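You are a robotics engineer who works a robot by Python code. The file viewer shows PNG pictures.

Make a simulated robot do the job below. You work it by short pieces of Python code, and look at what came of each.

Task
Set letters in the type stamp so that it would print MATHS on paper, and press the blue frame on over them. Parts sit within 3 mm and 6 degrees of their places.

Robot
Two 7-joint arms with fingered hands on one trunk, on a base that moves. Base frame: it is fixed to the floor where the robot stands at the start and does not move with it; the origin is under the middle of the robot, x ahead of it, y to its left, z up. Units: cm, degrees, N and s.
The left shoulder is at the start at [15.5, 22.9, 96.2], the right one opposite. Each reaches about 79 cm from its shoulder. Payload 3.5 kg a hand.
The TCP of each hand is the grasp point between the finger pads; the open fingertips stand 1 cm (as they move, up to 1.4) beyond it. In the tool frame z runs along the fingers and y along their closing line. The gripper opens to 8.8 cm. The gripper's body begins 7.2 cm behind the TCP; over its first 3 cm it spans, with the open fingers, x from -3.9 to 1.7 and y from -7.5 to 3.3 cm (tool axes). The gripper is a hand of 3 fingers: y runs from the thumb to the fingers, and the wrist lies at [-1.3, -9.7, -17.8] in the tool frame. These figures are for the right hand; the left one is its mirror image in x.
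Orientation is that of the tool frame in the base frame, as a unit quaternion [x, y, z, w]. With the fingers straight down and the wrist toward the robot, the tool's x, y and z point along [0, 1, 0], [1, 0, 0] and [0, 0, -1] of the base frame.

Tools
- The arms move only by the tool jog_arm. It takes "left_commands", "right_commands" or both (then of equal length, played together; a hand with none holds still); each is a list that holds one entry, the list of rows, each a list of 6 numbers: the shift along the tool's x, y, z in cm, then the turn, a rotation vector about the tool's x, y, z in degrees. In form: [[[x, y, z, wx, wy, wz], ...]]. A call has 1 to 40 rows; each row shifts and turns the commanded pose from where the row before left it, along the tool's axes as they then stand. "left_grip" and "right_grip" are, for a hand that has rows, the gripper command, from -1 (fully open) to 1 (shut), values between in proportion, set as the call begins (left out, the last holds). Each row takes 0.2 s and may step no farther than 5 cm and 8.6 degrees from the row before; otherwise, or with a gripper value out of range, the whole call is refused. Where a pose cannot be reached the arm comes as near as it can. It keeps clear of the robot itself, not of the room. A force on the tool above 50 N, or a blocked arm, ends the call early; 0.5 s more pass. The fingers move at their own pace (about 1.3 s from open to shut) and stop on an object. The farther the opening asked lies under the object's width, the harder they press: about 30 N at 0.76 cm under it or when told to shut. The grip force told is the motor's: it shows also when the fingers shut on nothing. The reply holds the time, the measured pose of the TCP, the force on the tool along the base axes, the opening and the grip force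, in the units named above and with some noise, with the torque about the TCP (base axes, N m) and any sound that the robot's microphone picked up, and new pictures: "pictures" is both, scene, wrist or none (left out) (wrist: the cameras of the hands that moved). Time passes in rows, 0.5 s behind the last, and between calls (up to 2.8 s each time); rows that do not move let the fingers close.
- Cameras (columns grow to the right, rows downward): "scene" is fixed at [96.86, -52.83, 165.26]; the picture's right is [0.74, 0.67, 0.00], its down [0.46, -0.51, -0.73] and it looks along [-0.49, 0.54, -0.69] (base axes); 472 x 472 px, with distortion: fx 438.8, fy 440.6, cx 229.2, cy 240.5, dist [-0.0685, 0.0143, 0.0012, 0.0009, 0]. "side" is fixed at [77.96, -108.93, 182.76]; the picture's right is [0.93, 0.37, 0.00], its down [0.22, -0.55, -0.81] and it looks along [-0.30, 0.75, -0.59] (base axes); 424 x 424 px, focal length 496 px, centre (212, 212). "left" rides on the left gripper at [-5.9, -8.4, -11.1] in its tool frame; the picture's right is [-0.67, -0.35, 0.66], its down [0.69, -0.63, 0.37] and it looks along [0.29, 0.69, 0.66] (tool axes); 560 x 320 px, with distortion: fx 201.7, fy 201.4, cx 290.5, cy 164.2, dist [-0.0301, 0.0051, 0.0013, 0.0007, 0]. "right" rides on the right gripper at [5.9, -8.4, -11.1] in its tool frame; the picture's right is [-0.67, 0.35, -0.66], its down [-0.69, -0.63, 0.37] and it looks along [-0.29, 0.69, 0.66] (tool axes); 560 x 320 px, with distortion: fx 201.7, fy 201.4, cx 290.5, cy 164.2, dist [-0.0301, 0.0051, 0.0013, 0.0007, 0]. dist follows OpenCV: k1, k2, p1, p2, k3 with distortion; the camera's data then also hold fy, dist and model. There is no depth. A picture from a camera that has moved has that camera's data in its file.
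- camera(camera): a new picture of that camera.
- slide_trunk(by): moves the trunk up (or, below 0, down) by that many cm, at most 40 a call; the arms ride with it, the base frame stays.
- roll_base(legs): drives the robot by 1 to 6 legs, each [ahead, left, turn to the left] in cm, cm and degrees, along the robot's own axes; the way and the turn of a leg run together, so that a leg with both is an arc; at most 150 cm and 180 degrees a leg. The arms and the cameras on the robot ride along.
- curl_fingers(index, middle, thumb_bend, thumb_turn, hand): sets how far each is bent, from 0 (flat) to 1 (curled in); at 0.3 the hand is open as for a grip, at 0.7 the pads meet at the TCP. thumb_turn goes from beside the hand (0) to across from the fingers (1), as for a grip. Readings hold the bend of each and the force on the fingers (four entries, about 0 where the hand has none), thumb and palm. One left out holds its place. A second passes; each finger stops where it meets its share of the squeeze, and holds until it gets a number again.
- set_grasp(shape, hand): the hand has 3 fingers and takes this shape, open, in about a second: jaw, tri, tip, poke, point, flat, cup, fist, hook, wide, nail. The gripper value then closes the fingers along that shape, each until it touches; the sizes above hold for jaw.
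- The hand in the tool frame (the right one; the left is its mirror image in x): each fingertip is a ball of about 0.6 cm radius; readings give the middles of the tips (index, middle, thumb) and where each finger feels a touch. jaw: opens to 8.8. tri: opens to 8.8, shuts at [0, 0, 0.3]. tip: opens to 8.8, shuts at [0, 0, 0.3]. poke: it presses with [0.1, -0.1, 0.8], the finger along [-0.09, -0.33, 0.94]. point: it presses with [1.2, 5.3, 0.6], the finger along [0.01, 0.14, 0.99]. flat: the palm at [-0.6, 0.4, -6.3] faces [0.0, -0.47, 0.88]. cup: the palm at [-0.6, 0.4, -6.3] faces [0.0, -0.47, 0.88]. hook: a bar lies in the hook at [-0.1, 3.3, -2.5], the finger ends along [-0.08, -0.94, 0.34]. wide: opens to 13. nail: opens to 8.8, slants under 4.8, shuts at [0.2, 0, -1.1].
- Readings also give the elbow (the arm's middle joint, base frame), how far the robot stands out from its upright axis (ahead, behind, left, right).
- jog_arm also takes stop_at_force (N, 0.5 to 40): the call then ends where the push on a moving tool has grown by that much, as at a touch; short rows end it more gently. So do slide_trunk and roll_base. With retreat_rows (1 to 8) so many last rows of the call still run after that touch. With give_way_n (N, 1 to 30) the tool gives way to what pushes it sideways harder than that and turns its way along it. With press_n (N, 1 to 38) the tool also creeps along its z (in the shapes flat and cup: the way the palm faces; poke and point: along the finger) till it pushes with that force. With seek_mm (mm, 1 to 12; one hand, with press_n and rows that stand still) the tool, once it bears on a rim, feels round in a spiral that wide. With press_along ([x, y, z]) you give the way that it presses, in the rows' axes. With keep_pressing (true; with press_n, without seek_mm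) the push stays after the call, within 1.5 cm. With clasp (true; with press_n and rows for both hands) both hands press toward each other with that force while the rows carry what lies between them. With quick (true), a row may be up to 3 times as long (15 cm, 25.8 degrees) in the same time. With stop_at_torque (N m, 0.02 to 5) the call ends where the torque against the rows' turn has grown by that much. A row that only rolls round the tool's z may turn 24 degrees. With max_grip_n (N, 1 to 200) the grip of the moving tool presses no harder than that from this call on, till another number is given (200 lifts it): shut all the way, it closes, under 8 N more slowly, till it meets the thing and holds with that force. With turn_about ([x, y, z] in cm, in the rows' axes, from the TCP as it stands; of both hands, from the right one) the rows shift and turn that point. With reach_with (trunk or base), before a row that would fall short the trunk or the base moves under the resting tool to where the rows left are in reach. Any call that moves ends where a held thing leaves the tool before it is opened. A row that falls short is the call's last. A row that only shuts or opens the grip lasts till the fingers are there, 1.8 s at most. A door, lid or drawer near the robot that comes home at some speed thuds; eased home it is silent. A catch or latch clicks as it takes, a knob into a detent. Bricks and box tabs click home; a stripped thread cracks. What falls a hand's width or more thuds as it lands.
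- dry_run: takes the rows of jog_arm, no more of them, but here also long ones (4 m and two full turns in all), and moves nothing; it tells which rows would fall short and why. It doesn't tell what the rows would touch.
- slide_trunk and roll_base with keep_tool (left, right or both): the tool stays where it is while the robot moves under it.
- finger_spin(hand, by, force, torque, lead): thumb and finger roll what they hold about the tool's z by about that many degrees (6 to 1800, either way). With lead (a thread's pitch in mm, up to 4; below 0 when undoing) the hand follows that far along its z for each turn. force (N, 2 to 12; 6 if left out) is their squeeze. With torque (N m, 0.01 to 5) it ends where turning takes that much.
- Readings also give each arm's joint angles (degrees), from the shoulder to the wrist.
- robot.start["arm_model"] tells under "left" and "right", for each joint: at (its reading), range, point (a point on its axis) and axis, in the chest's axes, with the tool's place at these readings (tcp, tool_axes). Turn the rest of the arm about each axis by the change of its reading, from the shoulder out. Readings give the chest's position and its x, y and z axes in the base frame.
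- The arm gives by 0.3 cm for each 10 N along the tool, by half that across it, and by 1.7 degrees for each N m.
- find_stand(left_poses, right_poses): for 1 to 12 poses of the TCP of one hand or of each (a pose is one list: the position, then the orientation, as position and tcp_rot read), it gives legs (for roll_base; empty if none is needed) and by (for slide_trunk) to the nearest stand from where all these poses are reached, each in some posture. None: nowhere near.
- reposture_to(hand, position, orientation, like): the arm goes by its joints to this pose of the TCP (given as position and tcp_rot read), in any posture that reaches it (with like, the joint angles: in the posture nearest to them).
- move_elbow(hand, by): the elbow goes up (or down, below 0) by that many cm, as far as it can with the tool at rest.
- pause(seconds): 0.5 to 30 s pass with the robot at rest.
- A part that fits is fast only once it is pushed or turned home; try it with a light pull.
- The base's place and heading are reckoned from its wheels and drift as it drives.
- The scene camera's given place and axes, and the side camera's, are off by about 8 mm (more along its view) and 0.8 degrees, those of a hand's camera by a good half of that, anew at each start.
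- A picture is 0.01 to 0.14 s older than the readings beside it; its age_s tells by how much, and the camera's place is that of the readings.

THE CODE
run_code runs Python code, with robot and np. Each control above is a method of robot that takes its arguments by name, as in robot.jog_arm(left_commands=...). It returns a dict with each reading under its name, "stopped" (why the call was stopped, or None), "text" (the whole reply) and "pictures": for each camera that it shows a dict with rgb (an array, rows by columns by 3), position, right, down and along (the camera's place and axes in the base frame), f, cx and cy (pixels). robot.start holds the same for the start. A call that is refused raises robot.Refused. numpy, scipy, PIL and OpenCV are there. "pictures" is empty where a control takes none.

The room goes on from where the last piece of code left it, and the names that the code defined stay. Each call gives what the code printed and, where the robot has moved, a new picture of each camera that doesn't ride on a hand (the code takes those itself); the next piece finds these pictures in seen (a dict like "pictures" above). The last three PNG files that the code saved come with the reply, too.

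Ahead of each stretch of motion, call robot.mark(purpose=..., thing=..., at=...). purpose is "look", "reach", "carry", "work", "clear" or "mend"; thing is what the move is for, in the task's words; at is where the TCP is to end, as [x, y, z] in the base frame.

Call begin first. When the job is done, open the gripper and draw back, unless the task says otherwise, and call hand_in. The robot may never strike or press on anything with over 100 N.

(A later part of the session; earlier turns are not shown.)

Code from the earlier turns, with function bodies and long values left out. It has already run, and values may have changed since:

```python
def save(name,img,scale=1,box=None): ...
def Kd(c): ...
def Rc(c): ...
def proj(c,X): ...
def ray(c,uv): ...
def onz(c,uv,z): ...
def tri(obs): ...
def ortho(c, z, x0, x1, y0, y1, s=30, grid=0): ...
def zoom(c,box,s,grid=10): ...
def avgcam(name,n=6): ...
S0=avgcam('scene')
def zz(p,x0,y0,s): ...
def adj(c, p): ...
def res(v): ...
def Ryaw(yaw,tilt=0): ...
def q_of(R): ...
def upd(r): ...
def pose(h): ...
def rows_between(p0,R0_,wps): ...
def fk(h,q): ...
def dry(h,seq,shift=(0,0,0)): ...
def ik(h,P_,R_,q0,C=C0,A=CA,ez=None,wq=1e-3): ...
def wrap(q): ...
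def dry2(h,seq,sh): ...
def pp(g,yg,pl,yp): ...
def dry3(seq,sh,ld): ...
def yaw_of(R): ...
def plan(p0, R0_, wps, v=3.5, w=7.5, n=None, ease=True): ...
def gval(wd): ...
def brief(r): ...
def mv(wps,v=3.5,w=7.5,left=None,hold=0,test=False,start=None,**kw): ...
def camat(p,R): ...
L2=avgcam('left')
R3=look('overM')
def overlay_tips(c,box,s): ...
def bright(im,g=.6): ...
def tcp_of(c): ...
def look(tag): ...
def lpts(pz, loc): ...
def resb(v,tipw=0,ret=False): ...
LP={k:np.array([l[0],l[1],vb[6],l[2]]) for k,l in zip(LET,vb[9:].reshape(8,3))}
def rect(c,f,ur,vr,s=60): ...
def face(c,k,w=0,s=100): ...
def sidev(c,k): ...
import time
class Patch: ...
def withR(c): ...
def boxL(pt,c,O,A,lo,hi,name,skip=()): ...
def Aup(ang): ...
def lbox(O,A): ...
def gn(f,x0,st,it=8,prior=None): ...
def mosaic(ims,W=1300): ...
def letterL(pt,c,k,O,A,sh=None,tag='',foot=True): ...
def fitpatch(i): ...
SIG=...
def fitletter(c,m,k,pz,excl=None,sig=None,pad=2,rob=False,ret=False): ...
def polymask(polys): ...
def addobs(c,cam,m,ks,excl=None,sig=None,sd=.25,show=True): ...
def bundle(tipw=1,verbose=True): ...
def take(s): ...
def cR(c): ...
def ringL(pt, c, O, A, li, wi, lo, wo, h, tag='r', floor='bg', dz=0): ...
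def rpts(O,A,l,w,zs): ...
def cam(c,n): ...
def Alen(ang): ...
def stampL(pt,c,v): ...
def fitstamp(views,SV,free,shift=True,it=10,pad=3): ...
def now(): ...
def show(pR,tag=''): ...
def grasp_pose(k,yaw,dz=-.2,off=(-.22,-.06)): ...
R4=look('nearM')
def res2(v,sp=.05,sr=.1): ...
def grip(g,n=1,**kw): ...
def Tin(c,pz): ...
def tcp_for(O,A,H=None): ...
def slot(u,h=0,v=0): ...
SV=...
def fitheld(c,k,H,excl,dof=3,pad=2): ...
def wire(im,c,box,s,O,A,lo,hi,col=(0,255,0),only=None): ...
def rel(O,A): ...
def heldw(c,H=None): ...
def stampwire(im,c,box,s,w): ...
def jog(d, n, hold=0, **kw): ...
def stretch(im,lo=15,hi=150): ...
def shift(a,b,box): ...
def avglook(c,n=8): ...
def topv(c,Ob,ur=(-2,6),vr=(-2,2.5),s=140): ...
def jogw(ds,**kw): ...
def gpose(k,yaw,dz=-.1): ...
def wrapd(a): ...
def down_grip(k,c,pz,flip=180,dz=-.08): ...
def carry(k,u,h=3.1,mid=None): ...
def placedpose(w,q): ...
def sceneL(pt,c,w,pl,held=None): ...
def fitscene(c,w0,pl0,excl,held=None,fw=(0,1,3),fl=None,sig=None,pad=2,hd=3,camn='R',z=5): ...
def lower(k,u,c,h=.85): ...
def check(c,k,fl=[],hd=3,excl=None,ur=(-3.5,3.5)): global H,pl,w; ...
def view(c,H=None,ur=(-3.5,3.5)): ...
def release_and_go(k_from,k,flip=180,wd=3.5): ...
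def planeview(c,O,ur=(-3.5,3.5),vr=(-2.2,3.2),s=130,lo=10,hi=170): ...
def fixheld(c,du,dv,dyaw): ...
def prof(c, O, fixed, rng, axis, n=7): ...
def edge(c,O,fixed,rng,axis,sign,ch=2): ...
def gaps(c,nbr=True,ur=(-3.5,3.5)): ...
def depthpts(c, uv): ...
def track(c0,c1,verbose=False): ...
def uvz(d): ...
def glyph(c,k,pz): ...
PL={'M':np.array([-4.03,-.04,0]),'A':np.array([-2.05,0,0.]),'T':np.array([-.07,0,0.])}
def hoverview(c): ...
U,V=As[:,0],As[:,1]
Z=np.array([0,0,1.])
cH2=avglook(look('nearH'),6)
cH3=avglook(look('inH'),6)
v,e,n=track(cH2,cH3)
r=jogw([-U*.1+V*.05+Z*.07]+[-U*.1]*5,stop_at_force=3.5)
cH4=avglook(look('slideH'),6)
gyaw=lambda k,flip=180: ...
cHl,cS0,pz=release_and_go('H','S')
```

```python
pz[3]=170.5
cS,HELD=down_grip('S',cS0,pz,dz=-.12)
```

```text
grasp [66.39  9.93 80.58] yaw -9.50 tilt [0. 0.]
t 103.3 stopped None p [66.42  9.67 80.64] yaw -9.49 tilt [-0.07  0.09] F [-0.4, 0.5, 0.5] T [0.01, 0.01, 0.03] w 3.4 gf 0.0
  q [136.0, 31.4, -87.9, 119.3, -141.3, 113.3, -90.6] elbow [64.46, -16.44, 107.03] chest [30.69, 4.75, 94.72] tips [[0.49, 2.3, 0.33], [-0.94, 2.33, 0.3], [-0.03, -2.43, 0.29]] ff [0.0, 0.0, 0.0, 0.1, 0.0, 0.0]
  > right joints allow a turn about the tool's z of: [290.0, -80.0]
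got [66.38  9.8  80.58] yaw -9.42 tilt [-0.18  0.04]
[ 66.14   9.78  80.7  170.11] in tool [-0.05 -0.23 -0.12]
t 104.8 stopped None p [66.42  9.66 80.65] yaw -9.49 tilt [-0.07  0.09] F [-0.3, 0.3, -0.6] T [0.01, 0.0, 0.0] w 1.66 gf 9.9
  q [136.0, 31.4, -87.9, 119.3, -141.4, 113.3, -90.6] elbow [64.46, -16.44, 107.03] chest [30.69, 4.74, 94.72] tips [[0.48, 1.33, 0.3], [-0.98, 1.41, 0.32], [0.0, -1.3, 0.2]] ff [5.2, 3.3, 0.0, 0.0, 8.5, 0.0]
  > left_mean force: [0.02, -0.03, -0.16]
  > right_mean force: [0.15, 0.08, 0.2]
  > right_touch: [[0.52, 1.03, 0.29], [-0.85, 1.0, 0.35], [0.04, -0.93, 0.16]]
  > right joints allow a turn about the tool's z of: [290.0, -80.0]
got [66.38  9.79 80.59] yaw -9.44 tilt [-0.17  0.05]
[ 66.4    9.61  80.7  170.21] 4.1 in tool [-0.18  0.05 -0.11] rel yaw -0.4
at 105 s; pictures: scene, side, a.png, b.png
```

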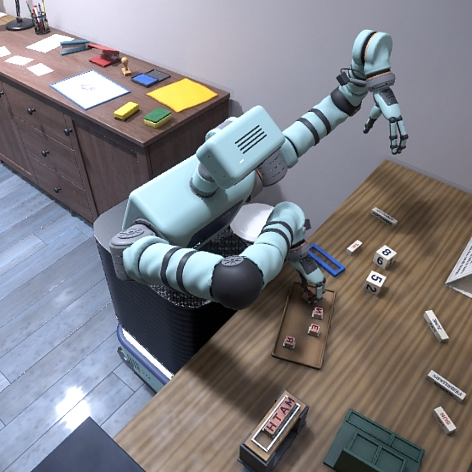

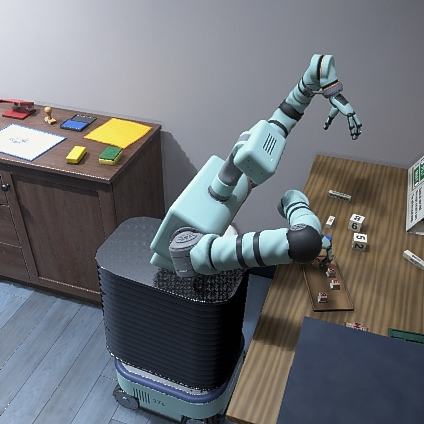

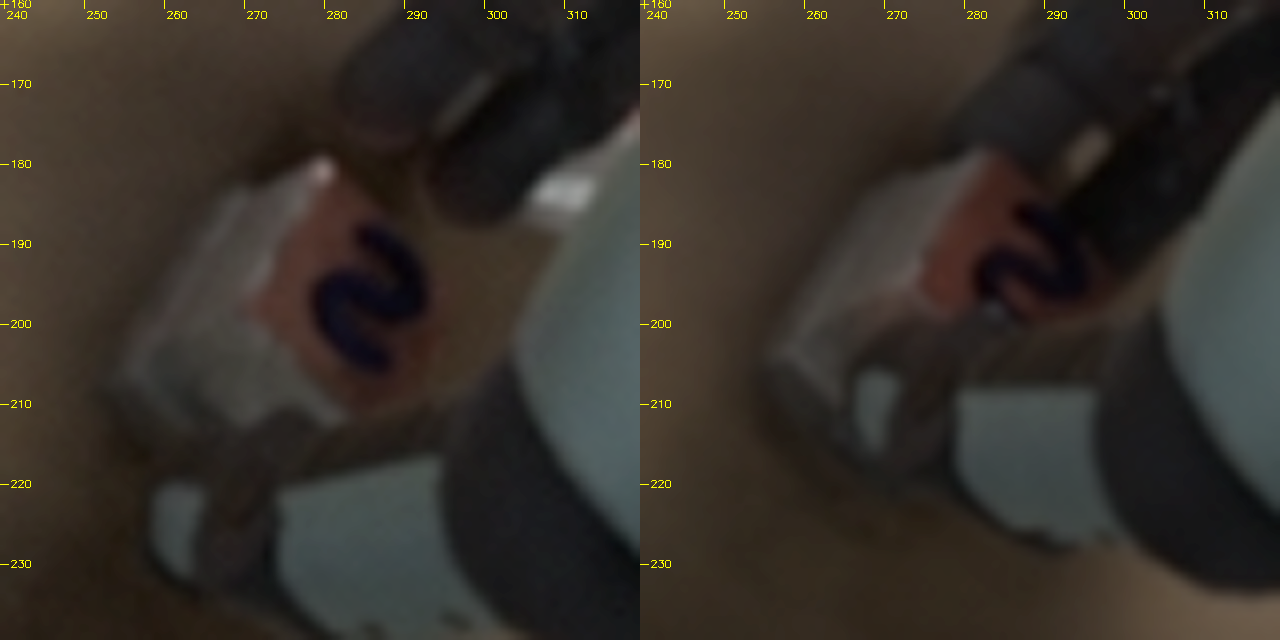

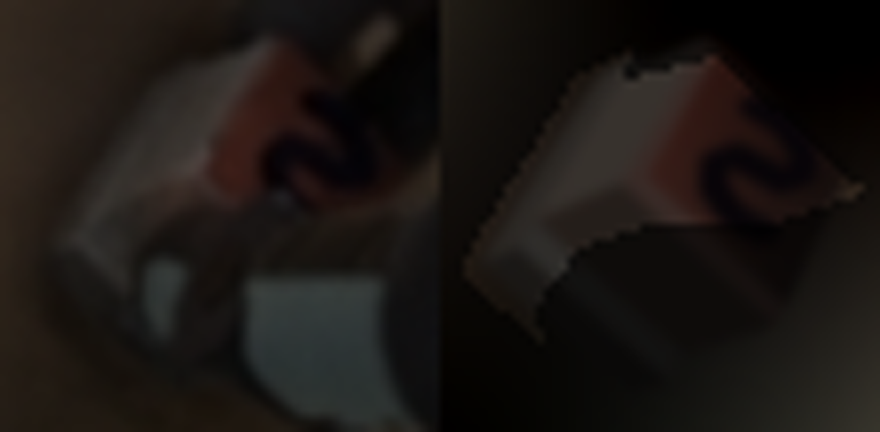

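```python
PL['H']=np.array([1.9,0,0.])
HELD=(np.array([-.18,-.1,-.09]),HELD[1])
cS1=carry('S',4.3,h=2.9)
hoverview(cS1)
```

```text
hover [ 81.6  -27.71  91.17] yaw 3.15 tilt [-0.18  0.01]
14 every row is in reach
right fingertips at the last pose, as now bent (base frame): [[83.0, -27.3, 90.9], [83.1, -28.8, 90.9], [80.3, -28.0, 91.0]]
t 108.9 stopped None p [ 81.57 -27.88  91.3 ] yaw 3.08 tilt [0.08 0.08] F [-0.5, 0.3, -0.4] T [0.03, -0.02, 0.06] w 1.72 gf 9.9
  q [123.8, 97.5, -81.3, 107.6, -114.4, 79.7, -164.3] elbow [47.61, -45.12, 104.6] chest [30.59, 4.62, 94.59] tips [[0.48, 1.33, 0.3], [-0.9, 1.35, 0.3], [0.09, -1.39, 0.21]] ff [5.8, 3.2, 0.0, 0.0, 9.0, 0.0]
  > right_touch: [[0.5, 0.97, 0.33], [-0.95, 0.94, 0.28], [-0.02, -0.89, 0.22]]
  > right joints allow a turn about the tool's z of: [160.0, 0.0]
got [ 81.5  -27.88  91.32] yaw 2.95 tilt [0.16 0.22]
model vs pocket (array([ 4.47, -0.11,  3.05]), -0.2)
height 2.45 (reading 2.43) foot edge -1.21 -1.27 yaw -2.6 left -1.12 | rim -1.30
at 109 s; pictures: scene, side, a.png, b.png
```

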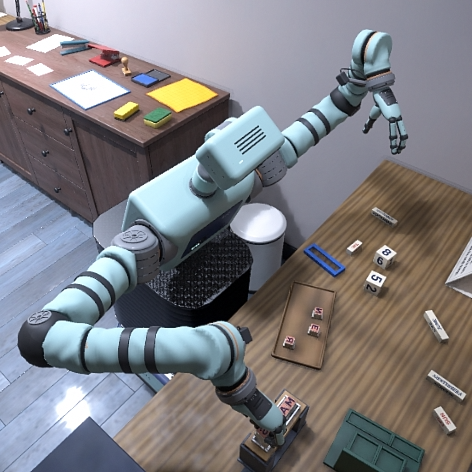

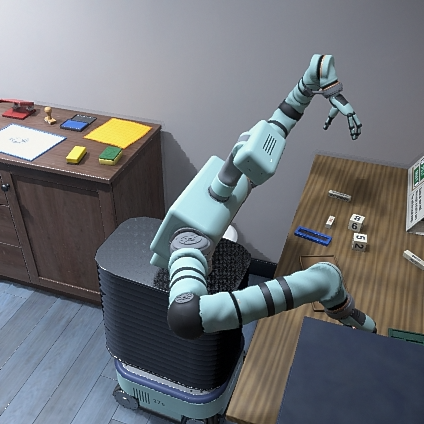

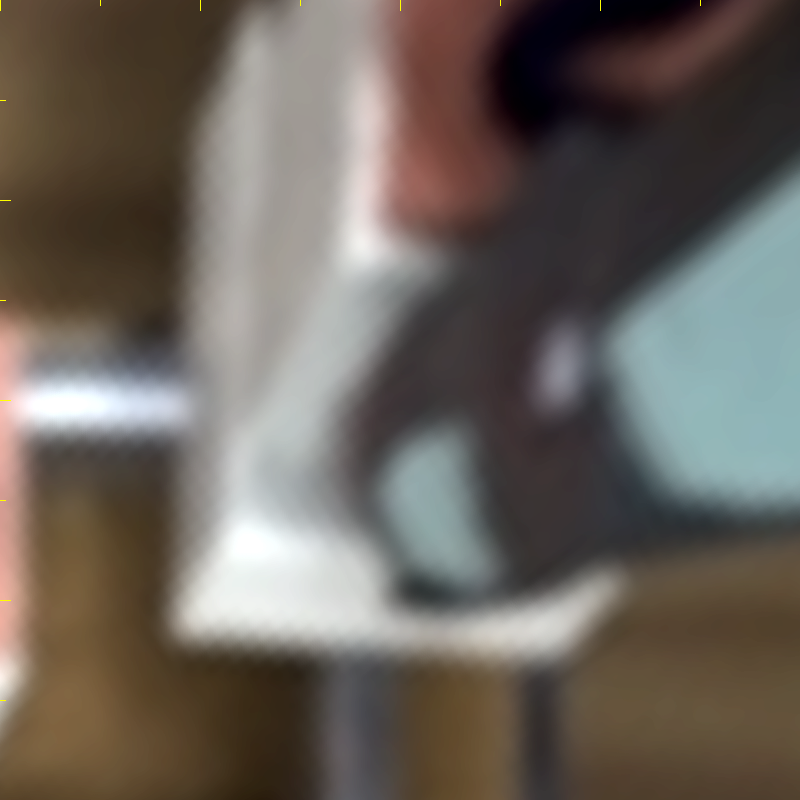

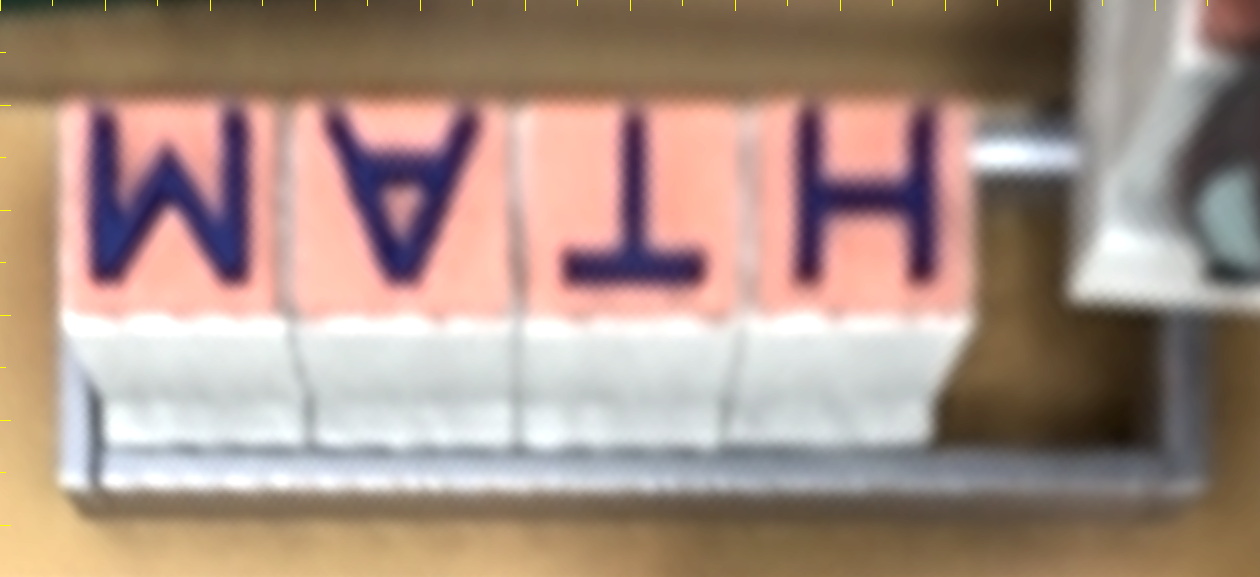

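```python
HELD=fixheld(cS1,-.13,.01,-2.5); print(rel(*heldw(cS1)))
t1,R1_=tcp_for(*slot(4.2,1.7,-.03)); t2,R2_=tcp_for(*slot(4.06,.85,-.03))
r=mv([(t1,R1_),(t2,R2_)],v=.8,start=cS1['tcp'],stop_at_force=3,hold=1)
cS2=avglook(look('nearS'),6); show(cS2['tcp'],'got'); save('a.png',gaps(cS2,ur=(-3.3,2.5)))
```

```text
(array([ 4.34, -0.1 ,  3.05]), -2.7)
t 110.2 stopped None p [ 81.74 -27.64  89.13] yaw 5.84 tilt [-0.55 -0.27] F [0.3, 0.6, -0.5] T [-0.02, -0.01, 0.01] w 1.72 gf 10.1
  q [120.9, 97.3, -81.8, 108.3, -113.3, 75.6, -165.0] elbow [47.98, -45.13, 104.01] chest [30.59, 4.62, 94.59] tips [[0.48, 1.33, 0.3], [-0.9, 1.35, 0.3], [0.09, -1.39, 0.21]] ff [5.7, 3.2, 0.1, 0.1, 8.9, 0.1]
  > right_touch: [[0.49, 0.97, 0.33], [-0.85, 0.89, 0.29], [-0.06, -0.87, 0.14]]
  > right joints allow a turn about the tool's z of: [180.0, 0.0]
got [ 81.7  -27.57  89.16] yaw 5.79 tilt [-0.49 -0.26]
height 0.29 (reading 0.26) foot edge -1.24 -1.25 yaw -0.2 left -0.91 | rim -1.57 neighbour -1.16
at 110 s; pictures: scene, side, a.png
```

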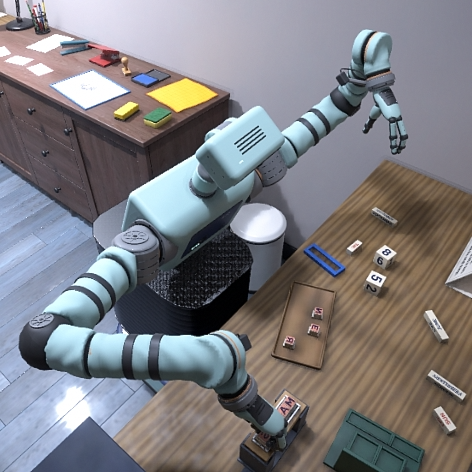

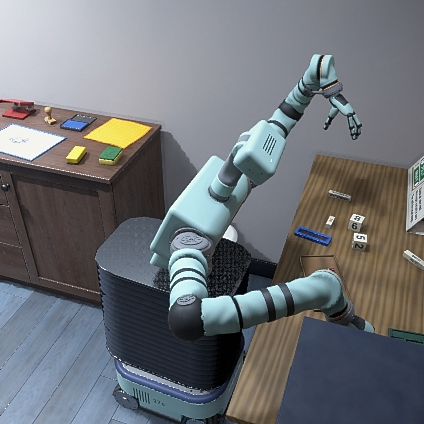

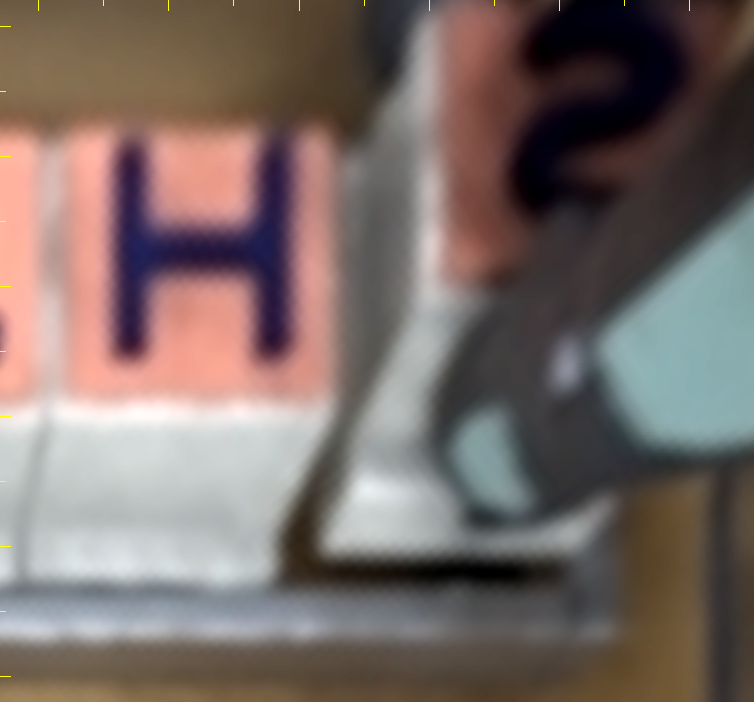

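```python
r=jogw([-V*.04-U*.02]+[np.zeros(3)]*8,press_n=4)
cS3=avglook(look('inS'),6); show(cS3['tcp'],'got'); save('a.png',view(cS3,ur=(-3.3,2.5)))
v,e,n=track(cS2,cS3); print('pictures',uvz(cS3['tcp'][0]+v[:3]-cS2['tcp'][0]),v[3:].round(2),e)
```

```text
t 112.3 stopped None p [ 81.64 -27.62  88.18] yaw 5.84 tilt [-0.39 -0.26] F [-0.6, -0.4, 4.1] T [-0.02, 0.01, -0.03] w 1.76 gf 10.2
  q [119.5, 97.5, -82.0, 109.2, -113.7, 73.8, -163.6] elbow [47.79, -45.57, 103.77] chest [30.64, 4.78, 94.65] tips [[0.38, 1.26, 0.33], [-0.98, 1.24, 0.19], [0.09, -1.39, 0.21]] ff [5.9, 3.3, 0.0, 0.1, 9.7, 0.0]
  > left_mean force: [-0.08, -0.11, -0.08]
  > right_mean force: [0.1, 0.07, 1.26]
  > right_touch: [[0.53, 1.04, 0.29], [-0.81, 0.89, 0.19], [0.04, -0.89, 0.19]]
  > right joints allow a turn about the tool's z of: [340.0, 0.0]
got [ 81.58 -27.54  88.18] yaw 5.81 tilt [-0.37 -0.15]
foot over rim -0.70 u,v [ 4.01 -0.01]
pictures [-0.04 -0.14 -0.95] [-0.07 -0.01 -0.04] 0.37891189212088255
at 112 s; pictures: scene, side, a.png
```

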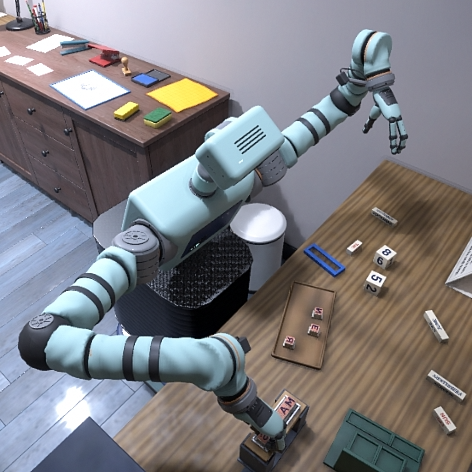

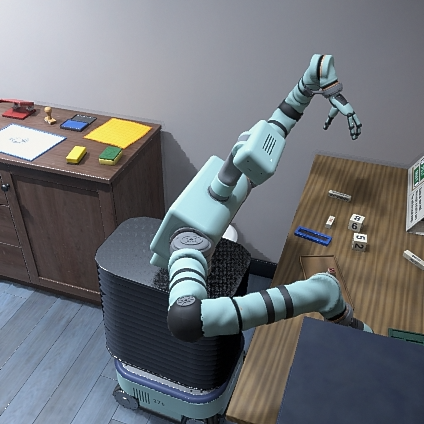

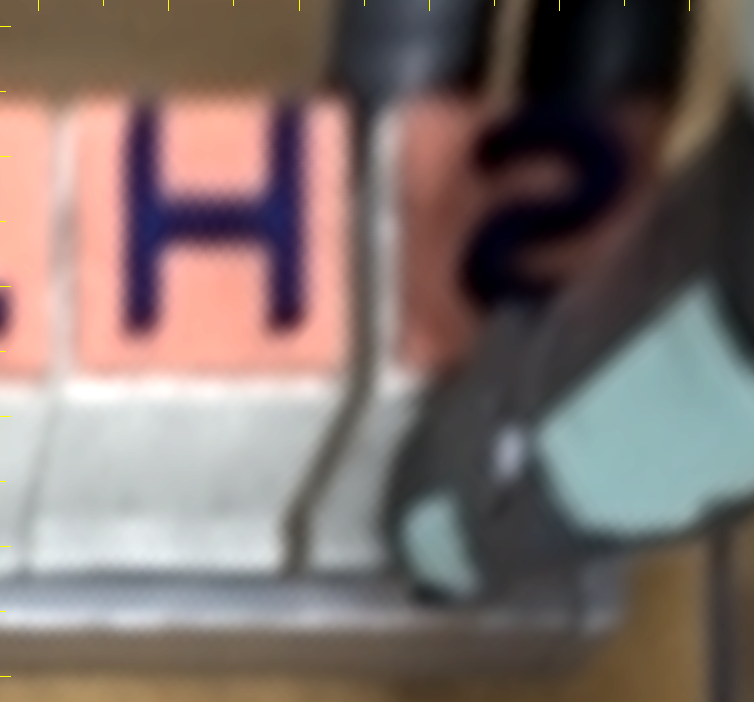

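```python
FV=np.array([61.9,22.9,79.4,80.,5.2,1.05,5.8,2.05,.9,.3])  # x,y,ztop,short-axis angle,li,wi,lo,wo,h,inner wall
def frameL(pt,c,v,O=None,A=None):
    O=v[:3] if O is None else O; A=Aup(v[3]) if A is None else A
    return [ringL(pt,c,O,A,v[4],v[5],v[6],v[7],v[8],tag='F',floor='bg',dz=v[9]-v[8])]
def blueimg(c):
    d=dict(c); im=c['rgb'].astype(float); b=np.clip((im[...,2]-im[...,0])/(im[...,2]+im[...,0]+10)*200+100,0,255)
    d['rgb']=np.stack([b,im[...,1]*.5,im[...,2]*.7],-1); return d
def fitframe(views,FV,free,shift=True,pad=3):
    pts=[Patch(c,rpts(FV[:3],Aup(FV[3]),FV[6],FV[7],(0,-FV[8])),pad=pad,excl=ex,sig=sg) for c,ex,sg in views]
    st=np.array([.02,.02,.02,.2,.02,.02,.02,.02,.03,.03]); n=len(free); nv=len(views); G=('Fo21',)
    def full(x):
        v=FV.copy(); v[free]=x[:n]; out=[]
        for i in range(nv):
            w=v.copy()
            if shift: w[:2]+=x[n+2*i:n+2*i+2]
            out.append(w)
        return out
    def f(x): return np.concatenate([pt.solve(frameL(pt,pt.c,w),grad=G).ravel() for pt,w in zip(pts,full(x))]+([x[n:]*30] if shift else []))
    x=np.r_[FV[free],np.zeros(2*nv if shift else 0)]; s_=np.r_[st[free],np.full(2*nv if shift else 0,.02)]
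    x,r,J=gn(f,x,s_,it=10)
    return full(x),r.std(),[pt.pic(frameL(pt,pt.c,w),3,grad=G) for pt,w in zip(pts,full(x))]
vsF=[(cR(R3),None,SIG),(cR(R4),None,SIG),(cR(cS0),None,SIG),(cam(L2,'L'),None,SIG),(cam(S0,'S'),None,.55)]
t0=time.time()
for rep in range(2):
    ws,e,ims=fitframe(vsF,FV,[3,4,5,6,7,8,9],pad=4); print(np.array(ws).round(2),e)
    FV=np.mean(ws,0); X,err=tri([(v[0],proj(v[0],w[:3])[0]) for v,w in zip(vsF,ws)]); print(X,err); FV[:3]=X
print(time.time()-t0)
save('a.png',mosaic(ims)); save('b.png',bright(zoom(cS0,(0,55,160,215),7),.7))
```

```text
[[62.29 23.65 79.4  79.58  5.04  1.33  5.82  2.5   1.07  0.97]
 [62.22 23.6  79.4  79.58  5.04  1.33  5.82  2.5   1.07  0.97]
 [62.1  23.14 79.4  79.58  5.04  1.33  5.82  2.5   1.07  0.97]
 [62.12 23.32 79.4  79.58  5.04  1.33  5.82  2.5   1.07  0.97]
 [62.36 23.69 79.4  79.58  5.04  1.33  5.82  2.5   1.07  0.97]] 18.399137244429077
[62.20526219 23.36245623 79.52642591] [array([-0.3,  0.9]), array([0.6, 0.6]), array([-4.3, -5.7]), array([-0.8, -0.3]), array([-1.1,  0.1])]
[[62.12 23.15 79.53 79.9   5.03  0.99  5.73  2.09  1.04  0.59]
 [62.14 23.03 79.53 79.9   5.03  0.99  5.73  2.09  1.04  0.59]
 [62.09 23.43 79.53 79.9   5.03  0.99  5.73  2.09  1.04  0.59]
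 [62.16 23.58 79.53 79.9   5.03  0.99  5.73  2.09  1.04  0.59]
 [62.41 23.16 79.53 79.9   5.03  0.99  5.73  2.09  1.04  0.59]] 10.812719542134928
[62.22981534 23.53124066 79.18511981] [array([0.1, 0.1]), array([-0.5, -0. ]), array([ 2.9, -0.2]), array([-0.1,  0.1]), array([-0. , -0.2])]
56.318034410476685
at 112 s; pictures: a.png, b.png
```

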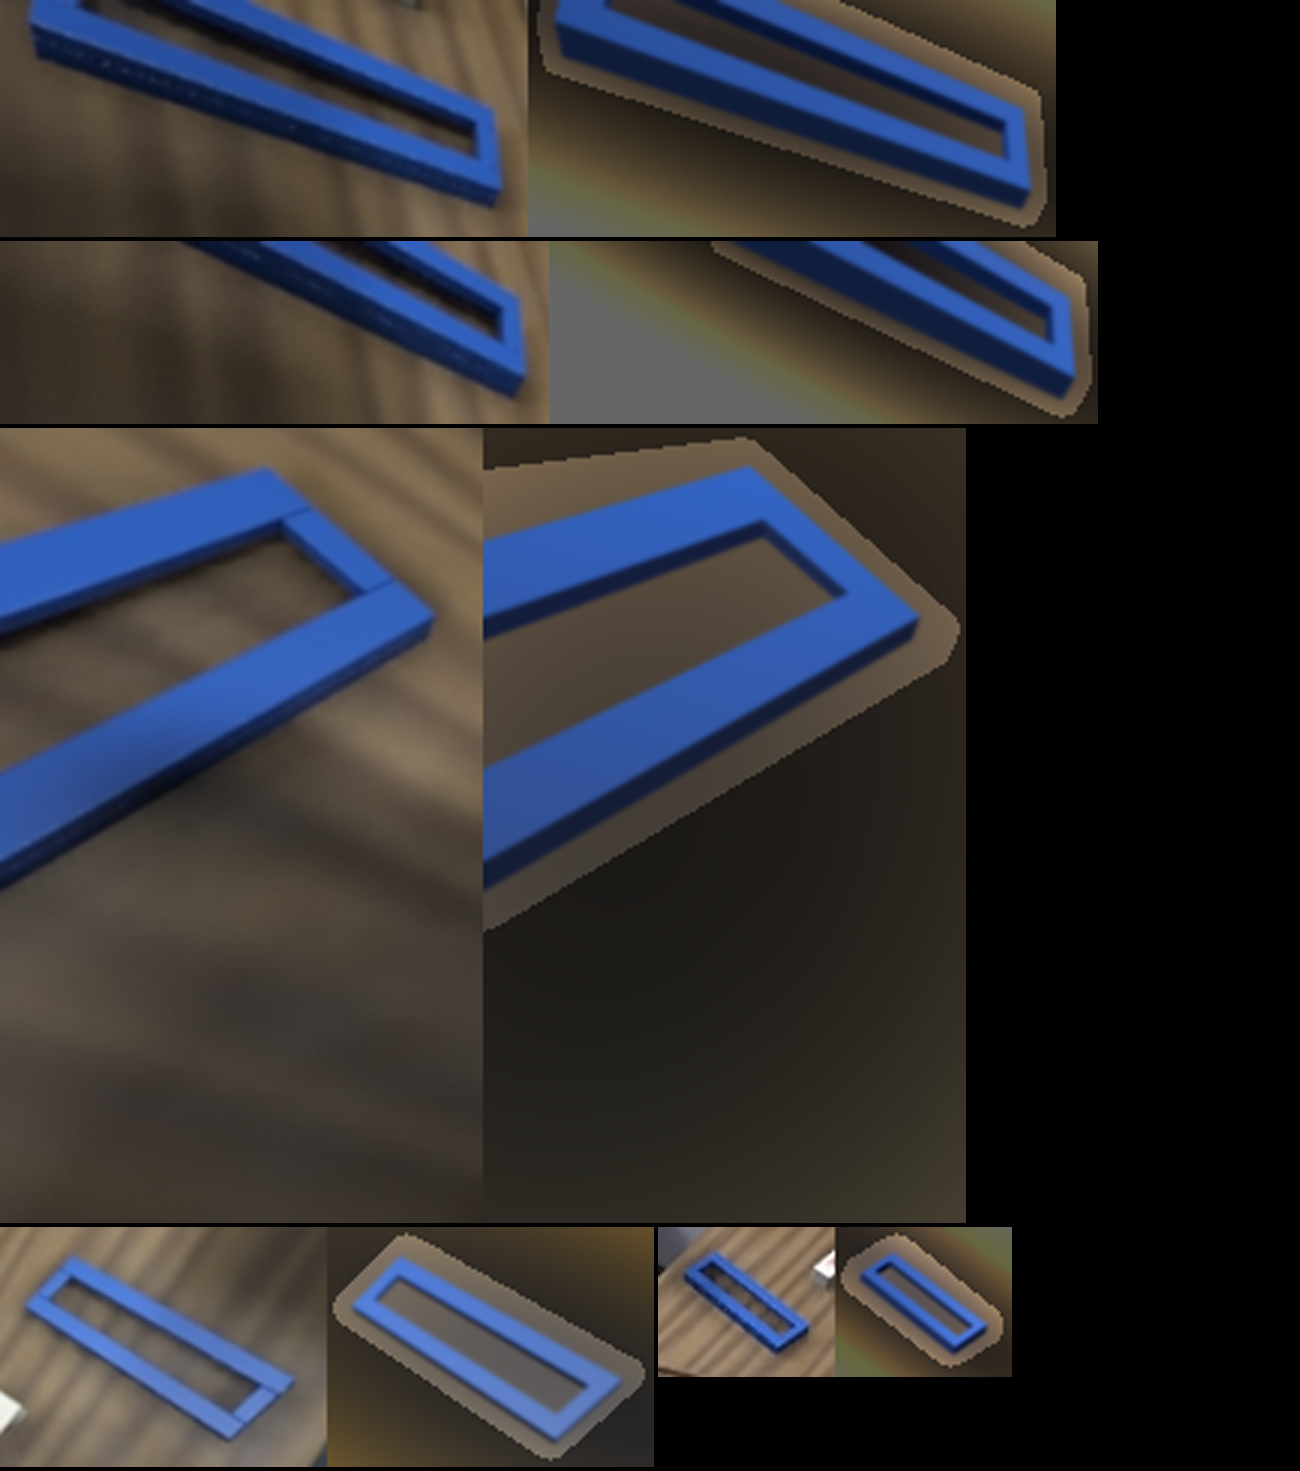

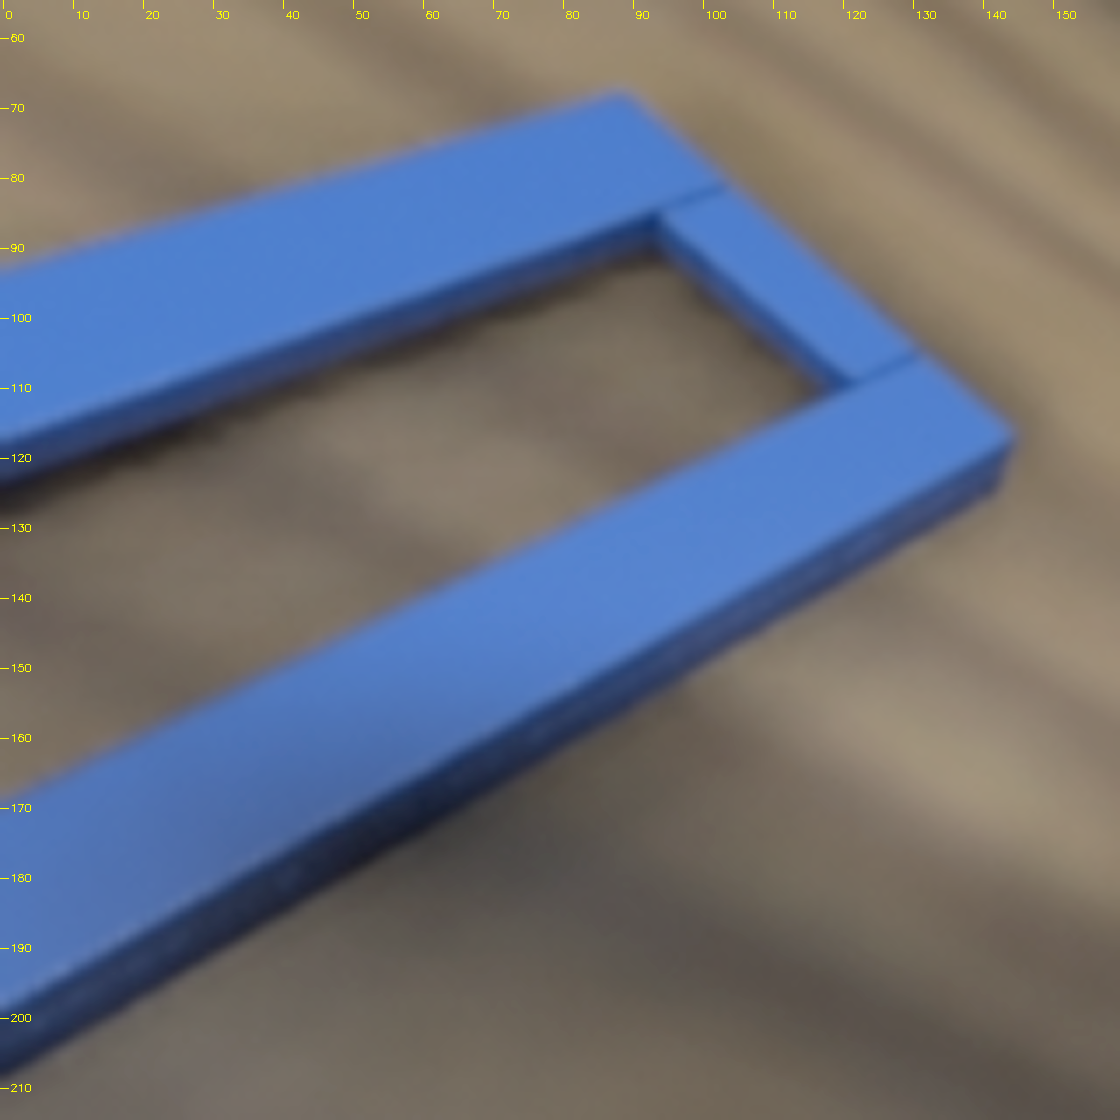

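```python
r=jogw([-U*.08+Z*.1]+[-U*.08]*3,stop_at_force=4)
cS4=avglook(look('slideS'),6); show(cS4['tcp'],'got'); save('a.png',view(cS4,ur=(-3.3,2.5)))
```

```text
t 113.4 stopped None p [ 81.55 -27.31  88.16] yaw 5.84 tilt [-0.55 -0.27] F [-0.4, -1.6, 2.1] T [0.0, 0.01, -0.02] w 1.76 gf 9.9
  q [119.7, 97.3, -81.8, 109.5, -114.0, 74.3, -163.2] elbow [47.71, -45.22, 103.76] chest [30.68, 4.74, 94.64] tips [[0.38, 1.26, 0.33], [-0.98, 1.24, 0.19], [-0.05, -1.39, 0.16]] ff [5.7, 3.4, 0.0, 0.1, 9.3, 0.0]
  > right_touch: [[0.5, 1.0, 0.27], [-0.88, 0.85, 0.16], [0.0, -0.82, 0.22]]
  > right joints allow a turn about the tool's z of: [340.0, 0.0]
got [ 81.48 -27.28  88.18] yaw 5.79 tilt [-0.42 -0.15]
foot over rim -0.69 u,v [ 3.74 -0.09]
at 113 s; pictures: scene, side, a.png
```

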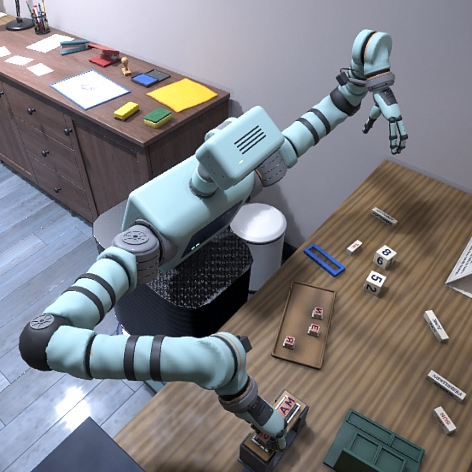

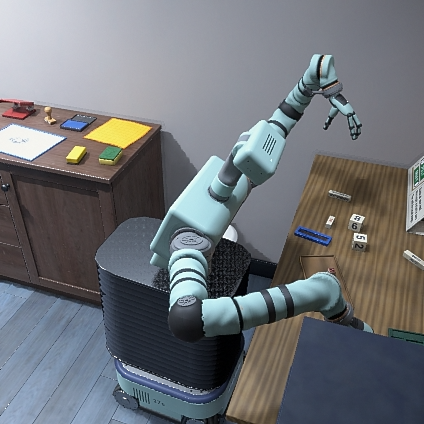

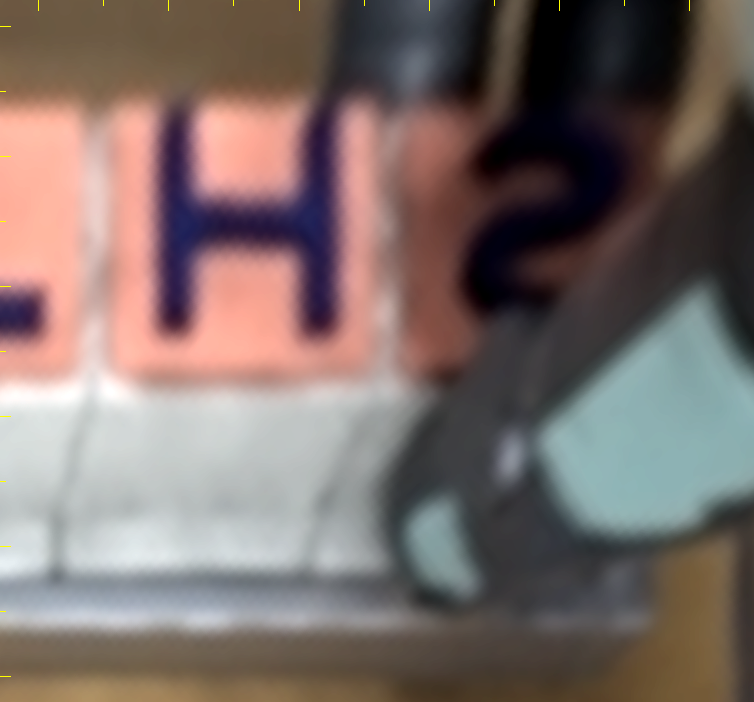

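```python
p,R=now()
robot.mark(purpose='clear',thing='letter S',at=(p+[0,0,3.5]).round(1).tolist())
r=jogw([np.zeros(3)]*3+[[0,0,.7],[0,0,1.3],[0,0,1.5]],right_grip=gval(6.0))
cSl=avglook(look('leftS'),6); save('a.png',planeview(cSl,SV[:3],(-6,6),(-2.5,3),105))
FV[:3]=[62.2,23.45,79.35]
def fpose(yaw,dz=0,off=(-.2,-.1)):
    R=Ryaw(yaw); return FV[:3]-R@np.array([off[0],off[1],0])+[0,0,dz],R
st=now()
for yw in(FV[3],FV[3]-180):
    gp,gR=fpose(yw)
    back=[(gp+[0,0,4],gR),([70,5,92],yw*.55),([79,-17,94],yw*.1+2.5),([81.3,-23.6,91],3),([81.3,-23.6,87.3],3)]
    go=[([76,-12,93],yw*.15+5),([68,8,90],yw*.6),(gp+[.5,-2,5],yw*.97),(gp+[0,0,2.5],gR),(gp,gR)]
    wps=[(q,Ryaw(y) if np.isscalar(y) else y) for q,y in go+back]
    out=plan(*st,wps,v=4.5,w=8); print(yw,len(out)); out=out[::max(1,int(np.ceil(len(out)/39)))]
    print(robot.dry_run(right_commands=[rows_between(*st,out)])['text'])
```

```text
t 116.3 stopped None p [ 81.51 -27.24  91.51] yaw 5.84 tilt [-0.56 -0.11] F [-0.8, -0.1, -0.3] T [-0.01, 0.02, 0.03] w 5.79 gf 0.0
  q [123.1, 96.7, -79.8, 106.7, -113.0, 80.3, -167.8] elbow [47.93, -44.91, 104.22] chest [30.59, 4.68, 94.72] tips [[0.44, 3.49, 0.34], [-0.92, 3.6, 0.27], [-0.04, -3.58, 0.34]] ff [0.0, 0.1, 0.0, 0.1, 0.0, 0.0]
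  > right joints allow a turn about the tool's z of: [160.0, 0.0]
79.90446719942098 33
every row is in reach
right fingertips at the last pose, as now bent (base frame): [[84.8, -22.9, 86.9], [85.0, -24.3, 86.9], [77.8, -23.8, 86.9]]
-100.09553280057902 35
right hand would fall short: row 14, 15, 16, 17, 18, 19, 31, 32, 33, 34 (row 14: the arm would meet the robot's body; short by 0.6 cm and 2.0 degrees; another posture of the arm reaches the last pose; with reach_with the robot looks for a place from which the rows are in reach)
right fingertips at the last pose, as now bent (base frame): [[84.8, -22.9, 86.9], [85.0, -24.3, 86.9], [77.8, -23.8, 86.9]]
at 116 s; pictures: scene, side, a.png
```

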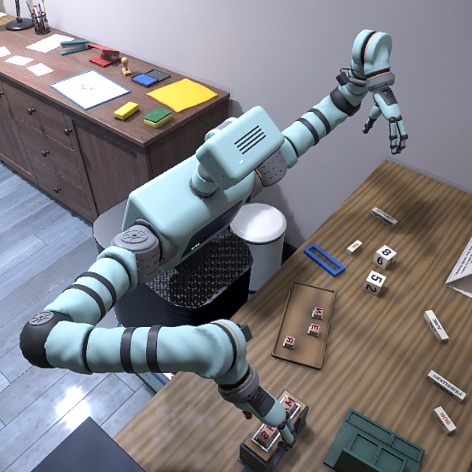

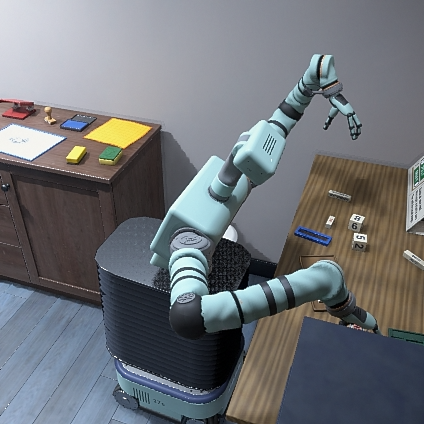

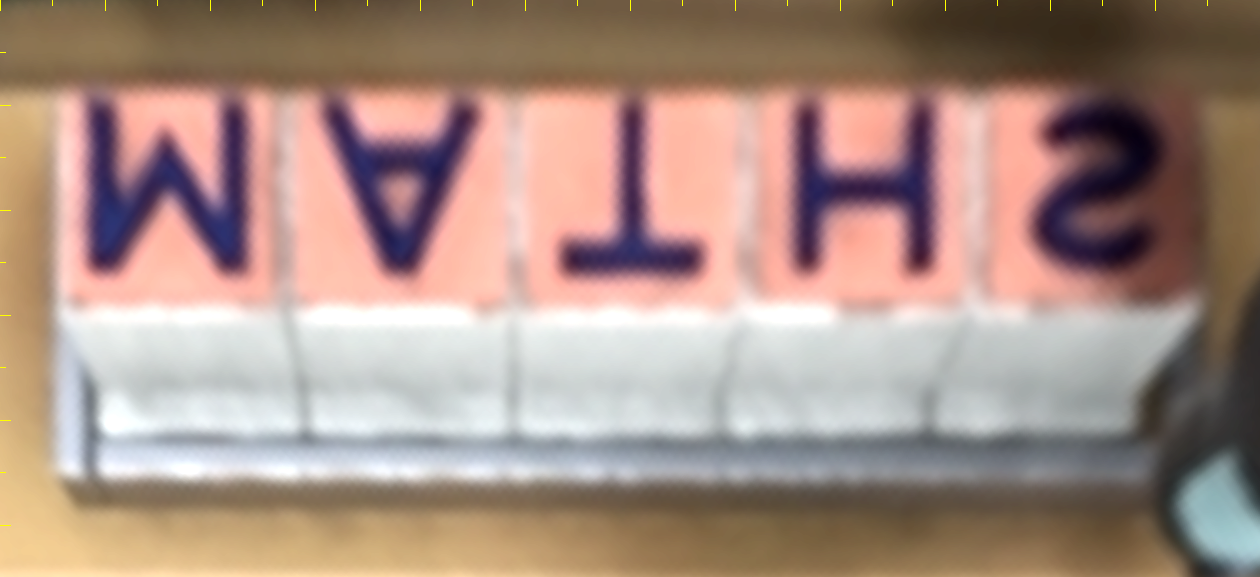

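```python
yw=FV[3]; gp,gR=fpose(yw)
robot.mark(purpose='reach',thing='blue frame',at=gp.round(1).tolist())
r=mv([([76,-12,93],yw*.15+5),([68,8,90],yw*.6),(gp+[.5,-2,5.5],yw*.97),(gp+[0,0,2.5],gR)],start=st,hold=1)
cF0=avglook(look('overF'),4); show(cF0['tcp'],'got')
save('a.png',bright(overlay_tips(cR(cF0),(170,100,370,300),5),.8)); save('r.png',cF0['rgb'],2)
```

```text
t 121.0 stopped None p [62.17 23.48 81.96] yaw 79.67 tilt [0.24 0.09] F [0.2, 1.3, -0.1] T [-0.01, 0.01, 0.0] w 5.82 gf 0.0
  q [125.3, 25.5, -76.6, 104.1, -115.3, 62.7, -164.6] elbow [65.84, -14.93, 101.33] chest [30.51, 4.74, 94.85] tips [[0.44, 3.49, 0.34], [-0.92, 3.6, 0.27], [-0.04, -3.58, 0.34]] ff [0.0, 0.0, 0.0, 0.0, 0.0, 0.1]
  > right joints allow a turn about the tool's z of: [60.0, 0.0]
got [62.19 23.47 81.96] yaw 79.62 tilt [0.27 0.11]
at 121 s; pictures: scene, side, a.png, r.png
```

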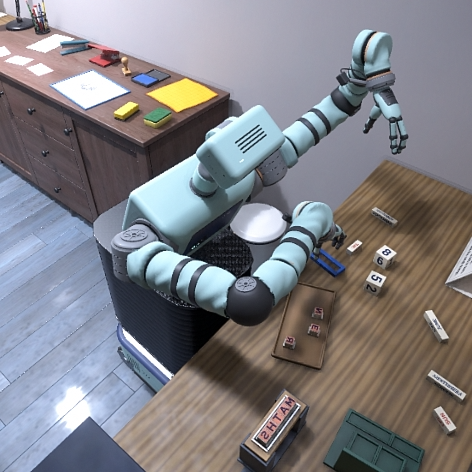

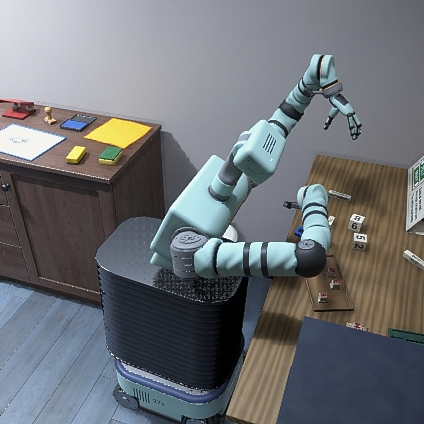

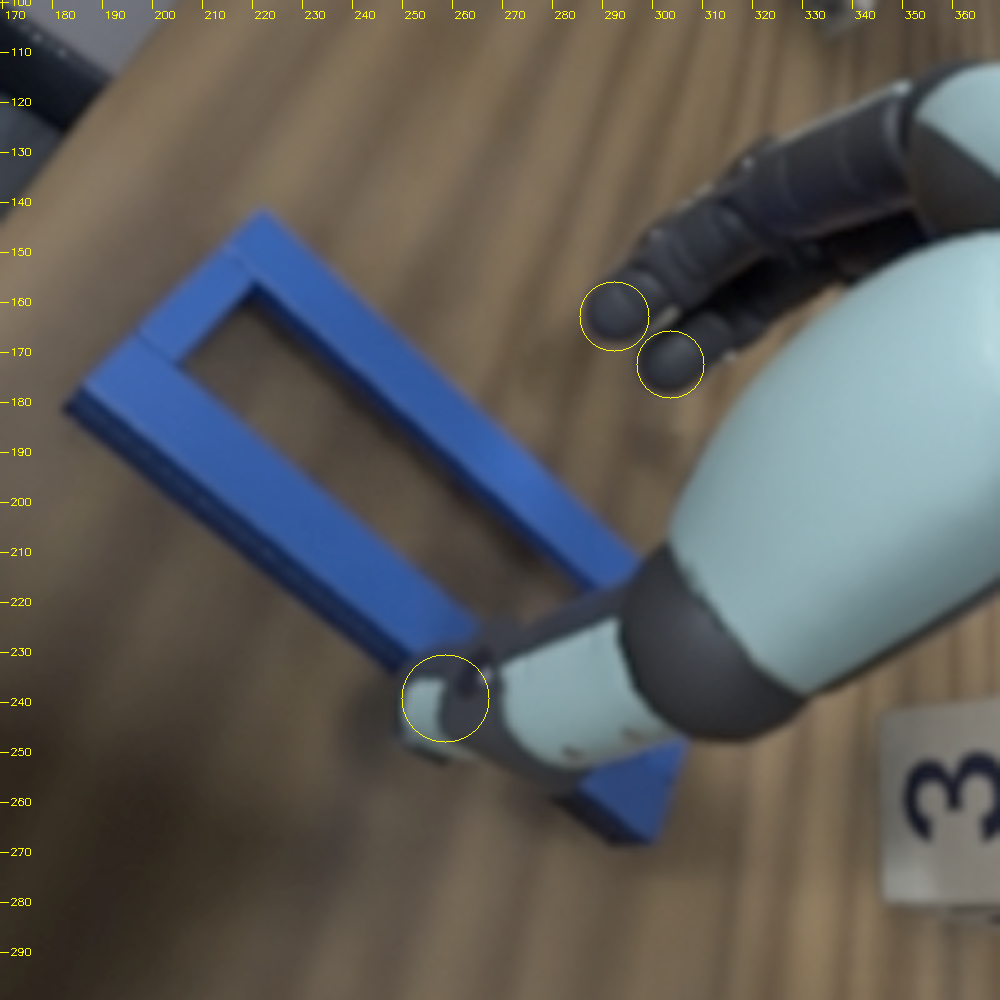

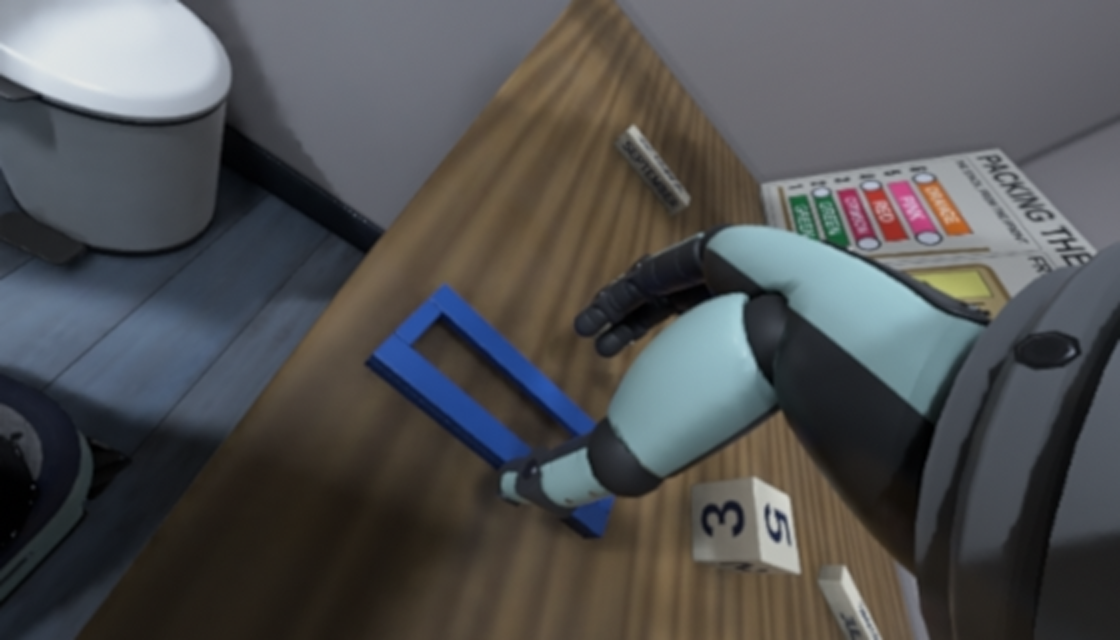

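```python
EX58=polymask([[(247,236),(254,227),(268,221),(292,215),(301,205),(312,178),(297,181),(284,166),(287,152),(320,125),(360,108),(560,110),(560,320),(455,320),(455,290),(388,207),(330,242),(315,250),(303,249),(286,258),(257,254),(248,248)]])
vsF=[(cR(cF0),EX58,SIG),(cR(R3),None,SIG),(cR(cS0),None,SIG),(cam(S0,'S'),None,.55)]
for rep in range(2):
    ws,e,ims=fitframe(vsF,FV,[2,3,4,5,6,7,8,9],pad=3); print(np.array(ws).round(2),e)
    FV=np.mean(ws,0); X,err=tri([(v[0],proj(v[0],w[:3])[0]) for v,w in zip(vsF,ws)]); print(X,err); FV[:3]=X
w1,e,_=fitframe(vsF[:1],ws[0],[0,1,3,4,5,6,7,8,9],shift=False); print(w1[0].round(2),e)
save('a.png',mosaic(ims[:1]),1.5)
```

```text
[[62.76 23.99 77.91 80.    5.43  1.1   6.2   2.31  1.11  1.09]
 [62.59 25.02 77.91 80.    5.43  1.1   6.2   2.31  1.11  1.09]
 [62.66 24.12 77.91 80.    5.43  1.1   6.2   2.31  1.11  1.09]
 [61.48 24.74 77.91 80.    5.43  1.1   6.2   2.31  1.11  1.09]] 8.911679919641378
[62.15044609 23.33710517 79.3873674 ] [array([ 1.8, -0.8]), array([-0.1, -0.4]), array([-0.4,  3.5]), array([0. , 0.3])]
[[64.04 25.58 75.02 79.98  6.29  1.3   7.22  2.73  1.28  1.31]
 [63.49 28.44 75.02 79.98  6.29  1.3   7.22  2.73  1.28  1.31]
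 [63.52 25.42 75.02 79.98  6.29  1.3   7.22  2.73  1.28  1.31]
 [59.53 27.95 75.02 79.98  6.29  1.3   7.22  2.73  1.28  1.31]] 9.785425531756951
[61.90079064 23.014093   80.0240033 ] [array([4. , 0.5]), array([-1.9, -4. ]), array([-5.1,  6.8]), array([0. , 1.4])]
[64.33 25.57 75.02 80.37  6.59  1.31  7.52  2.76  1.39  1.39] 6.609735362777044
at 121 s; pictures: a.png
```

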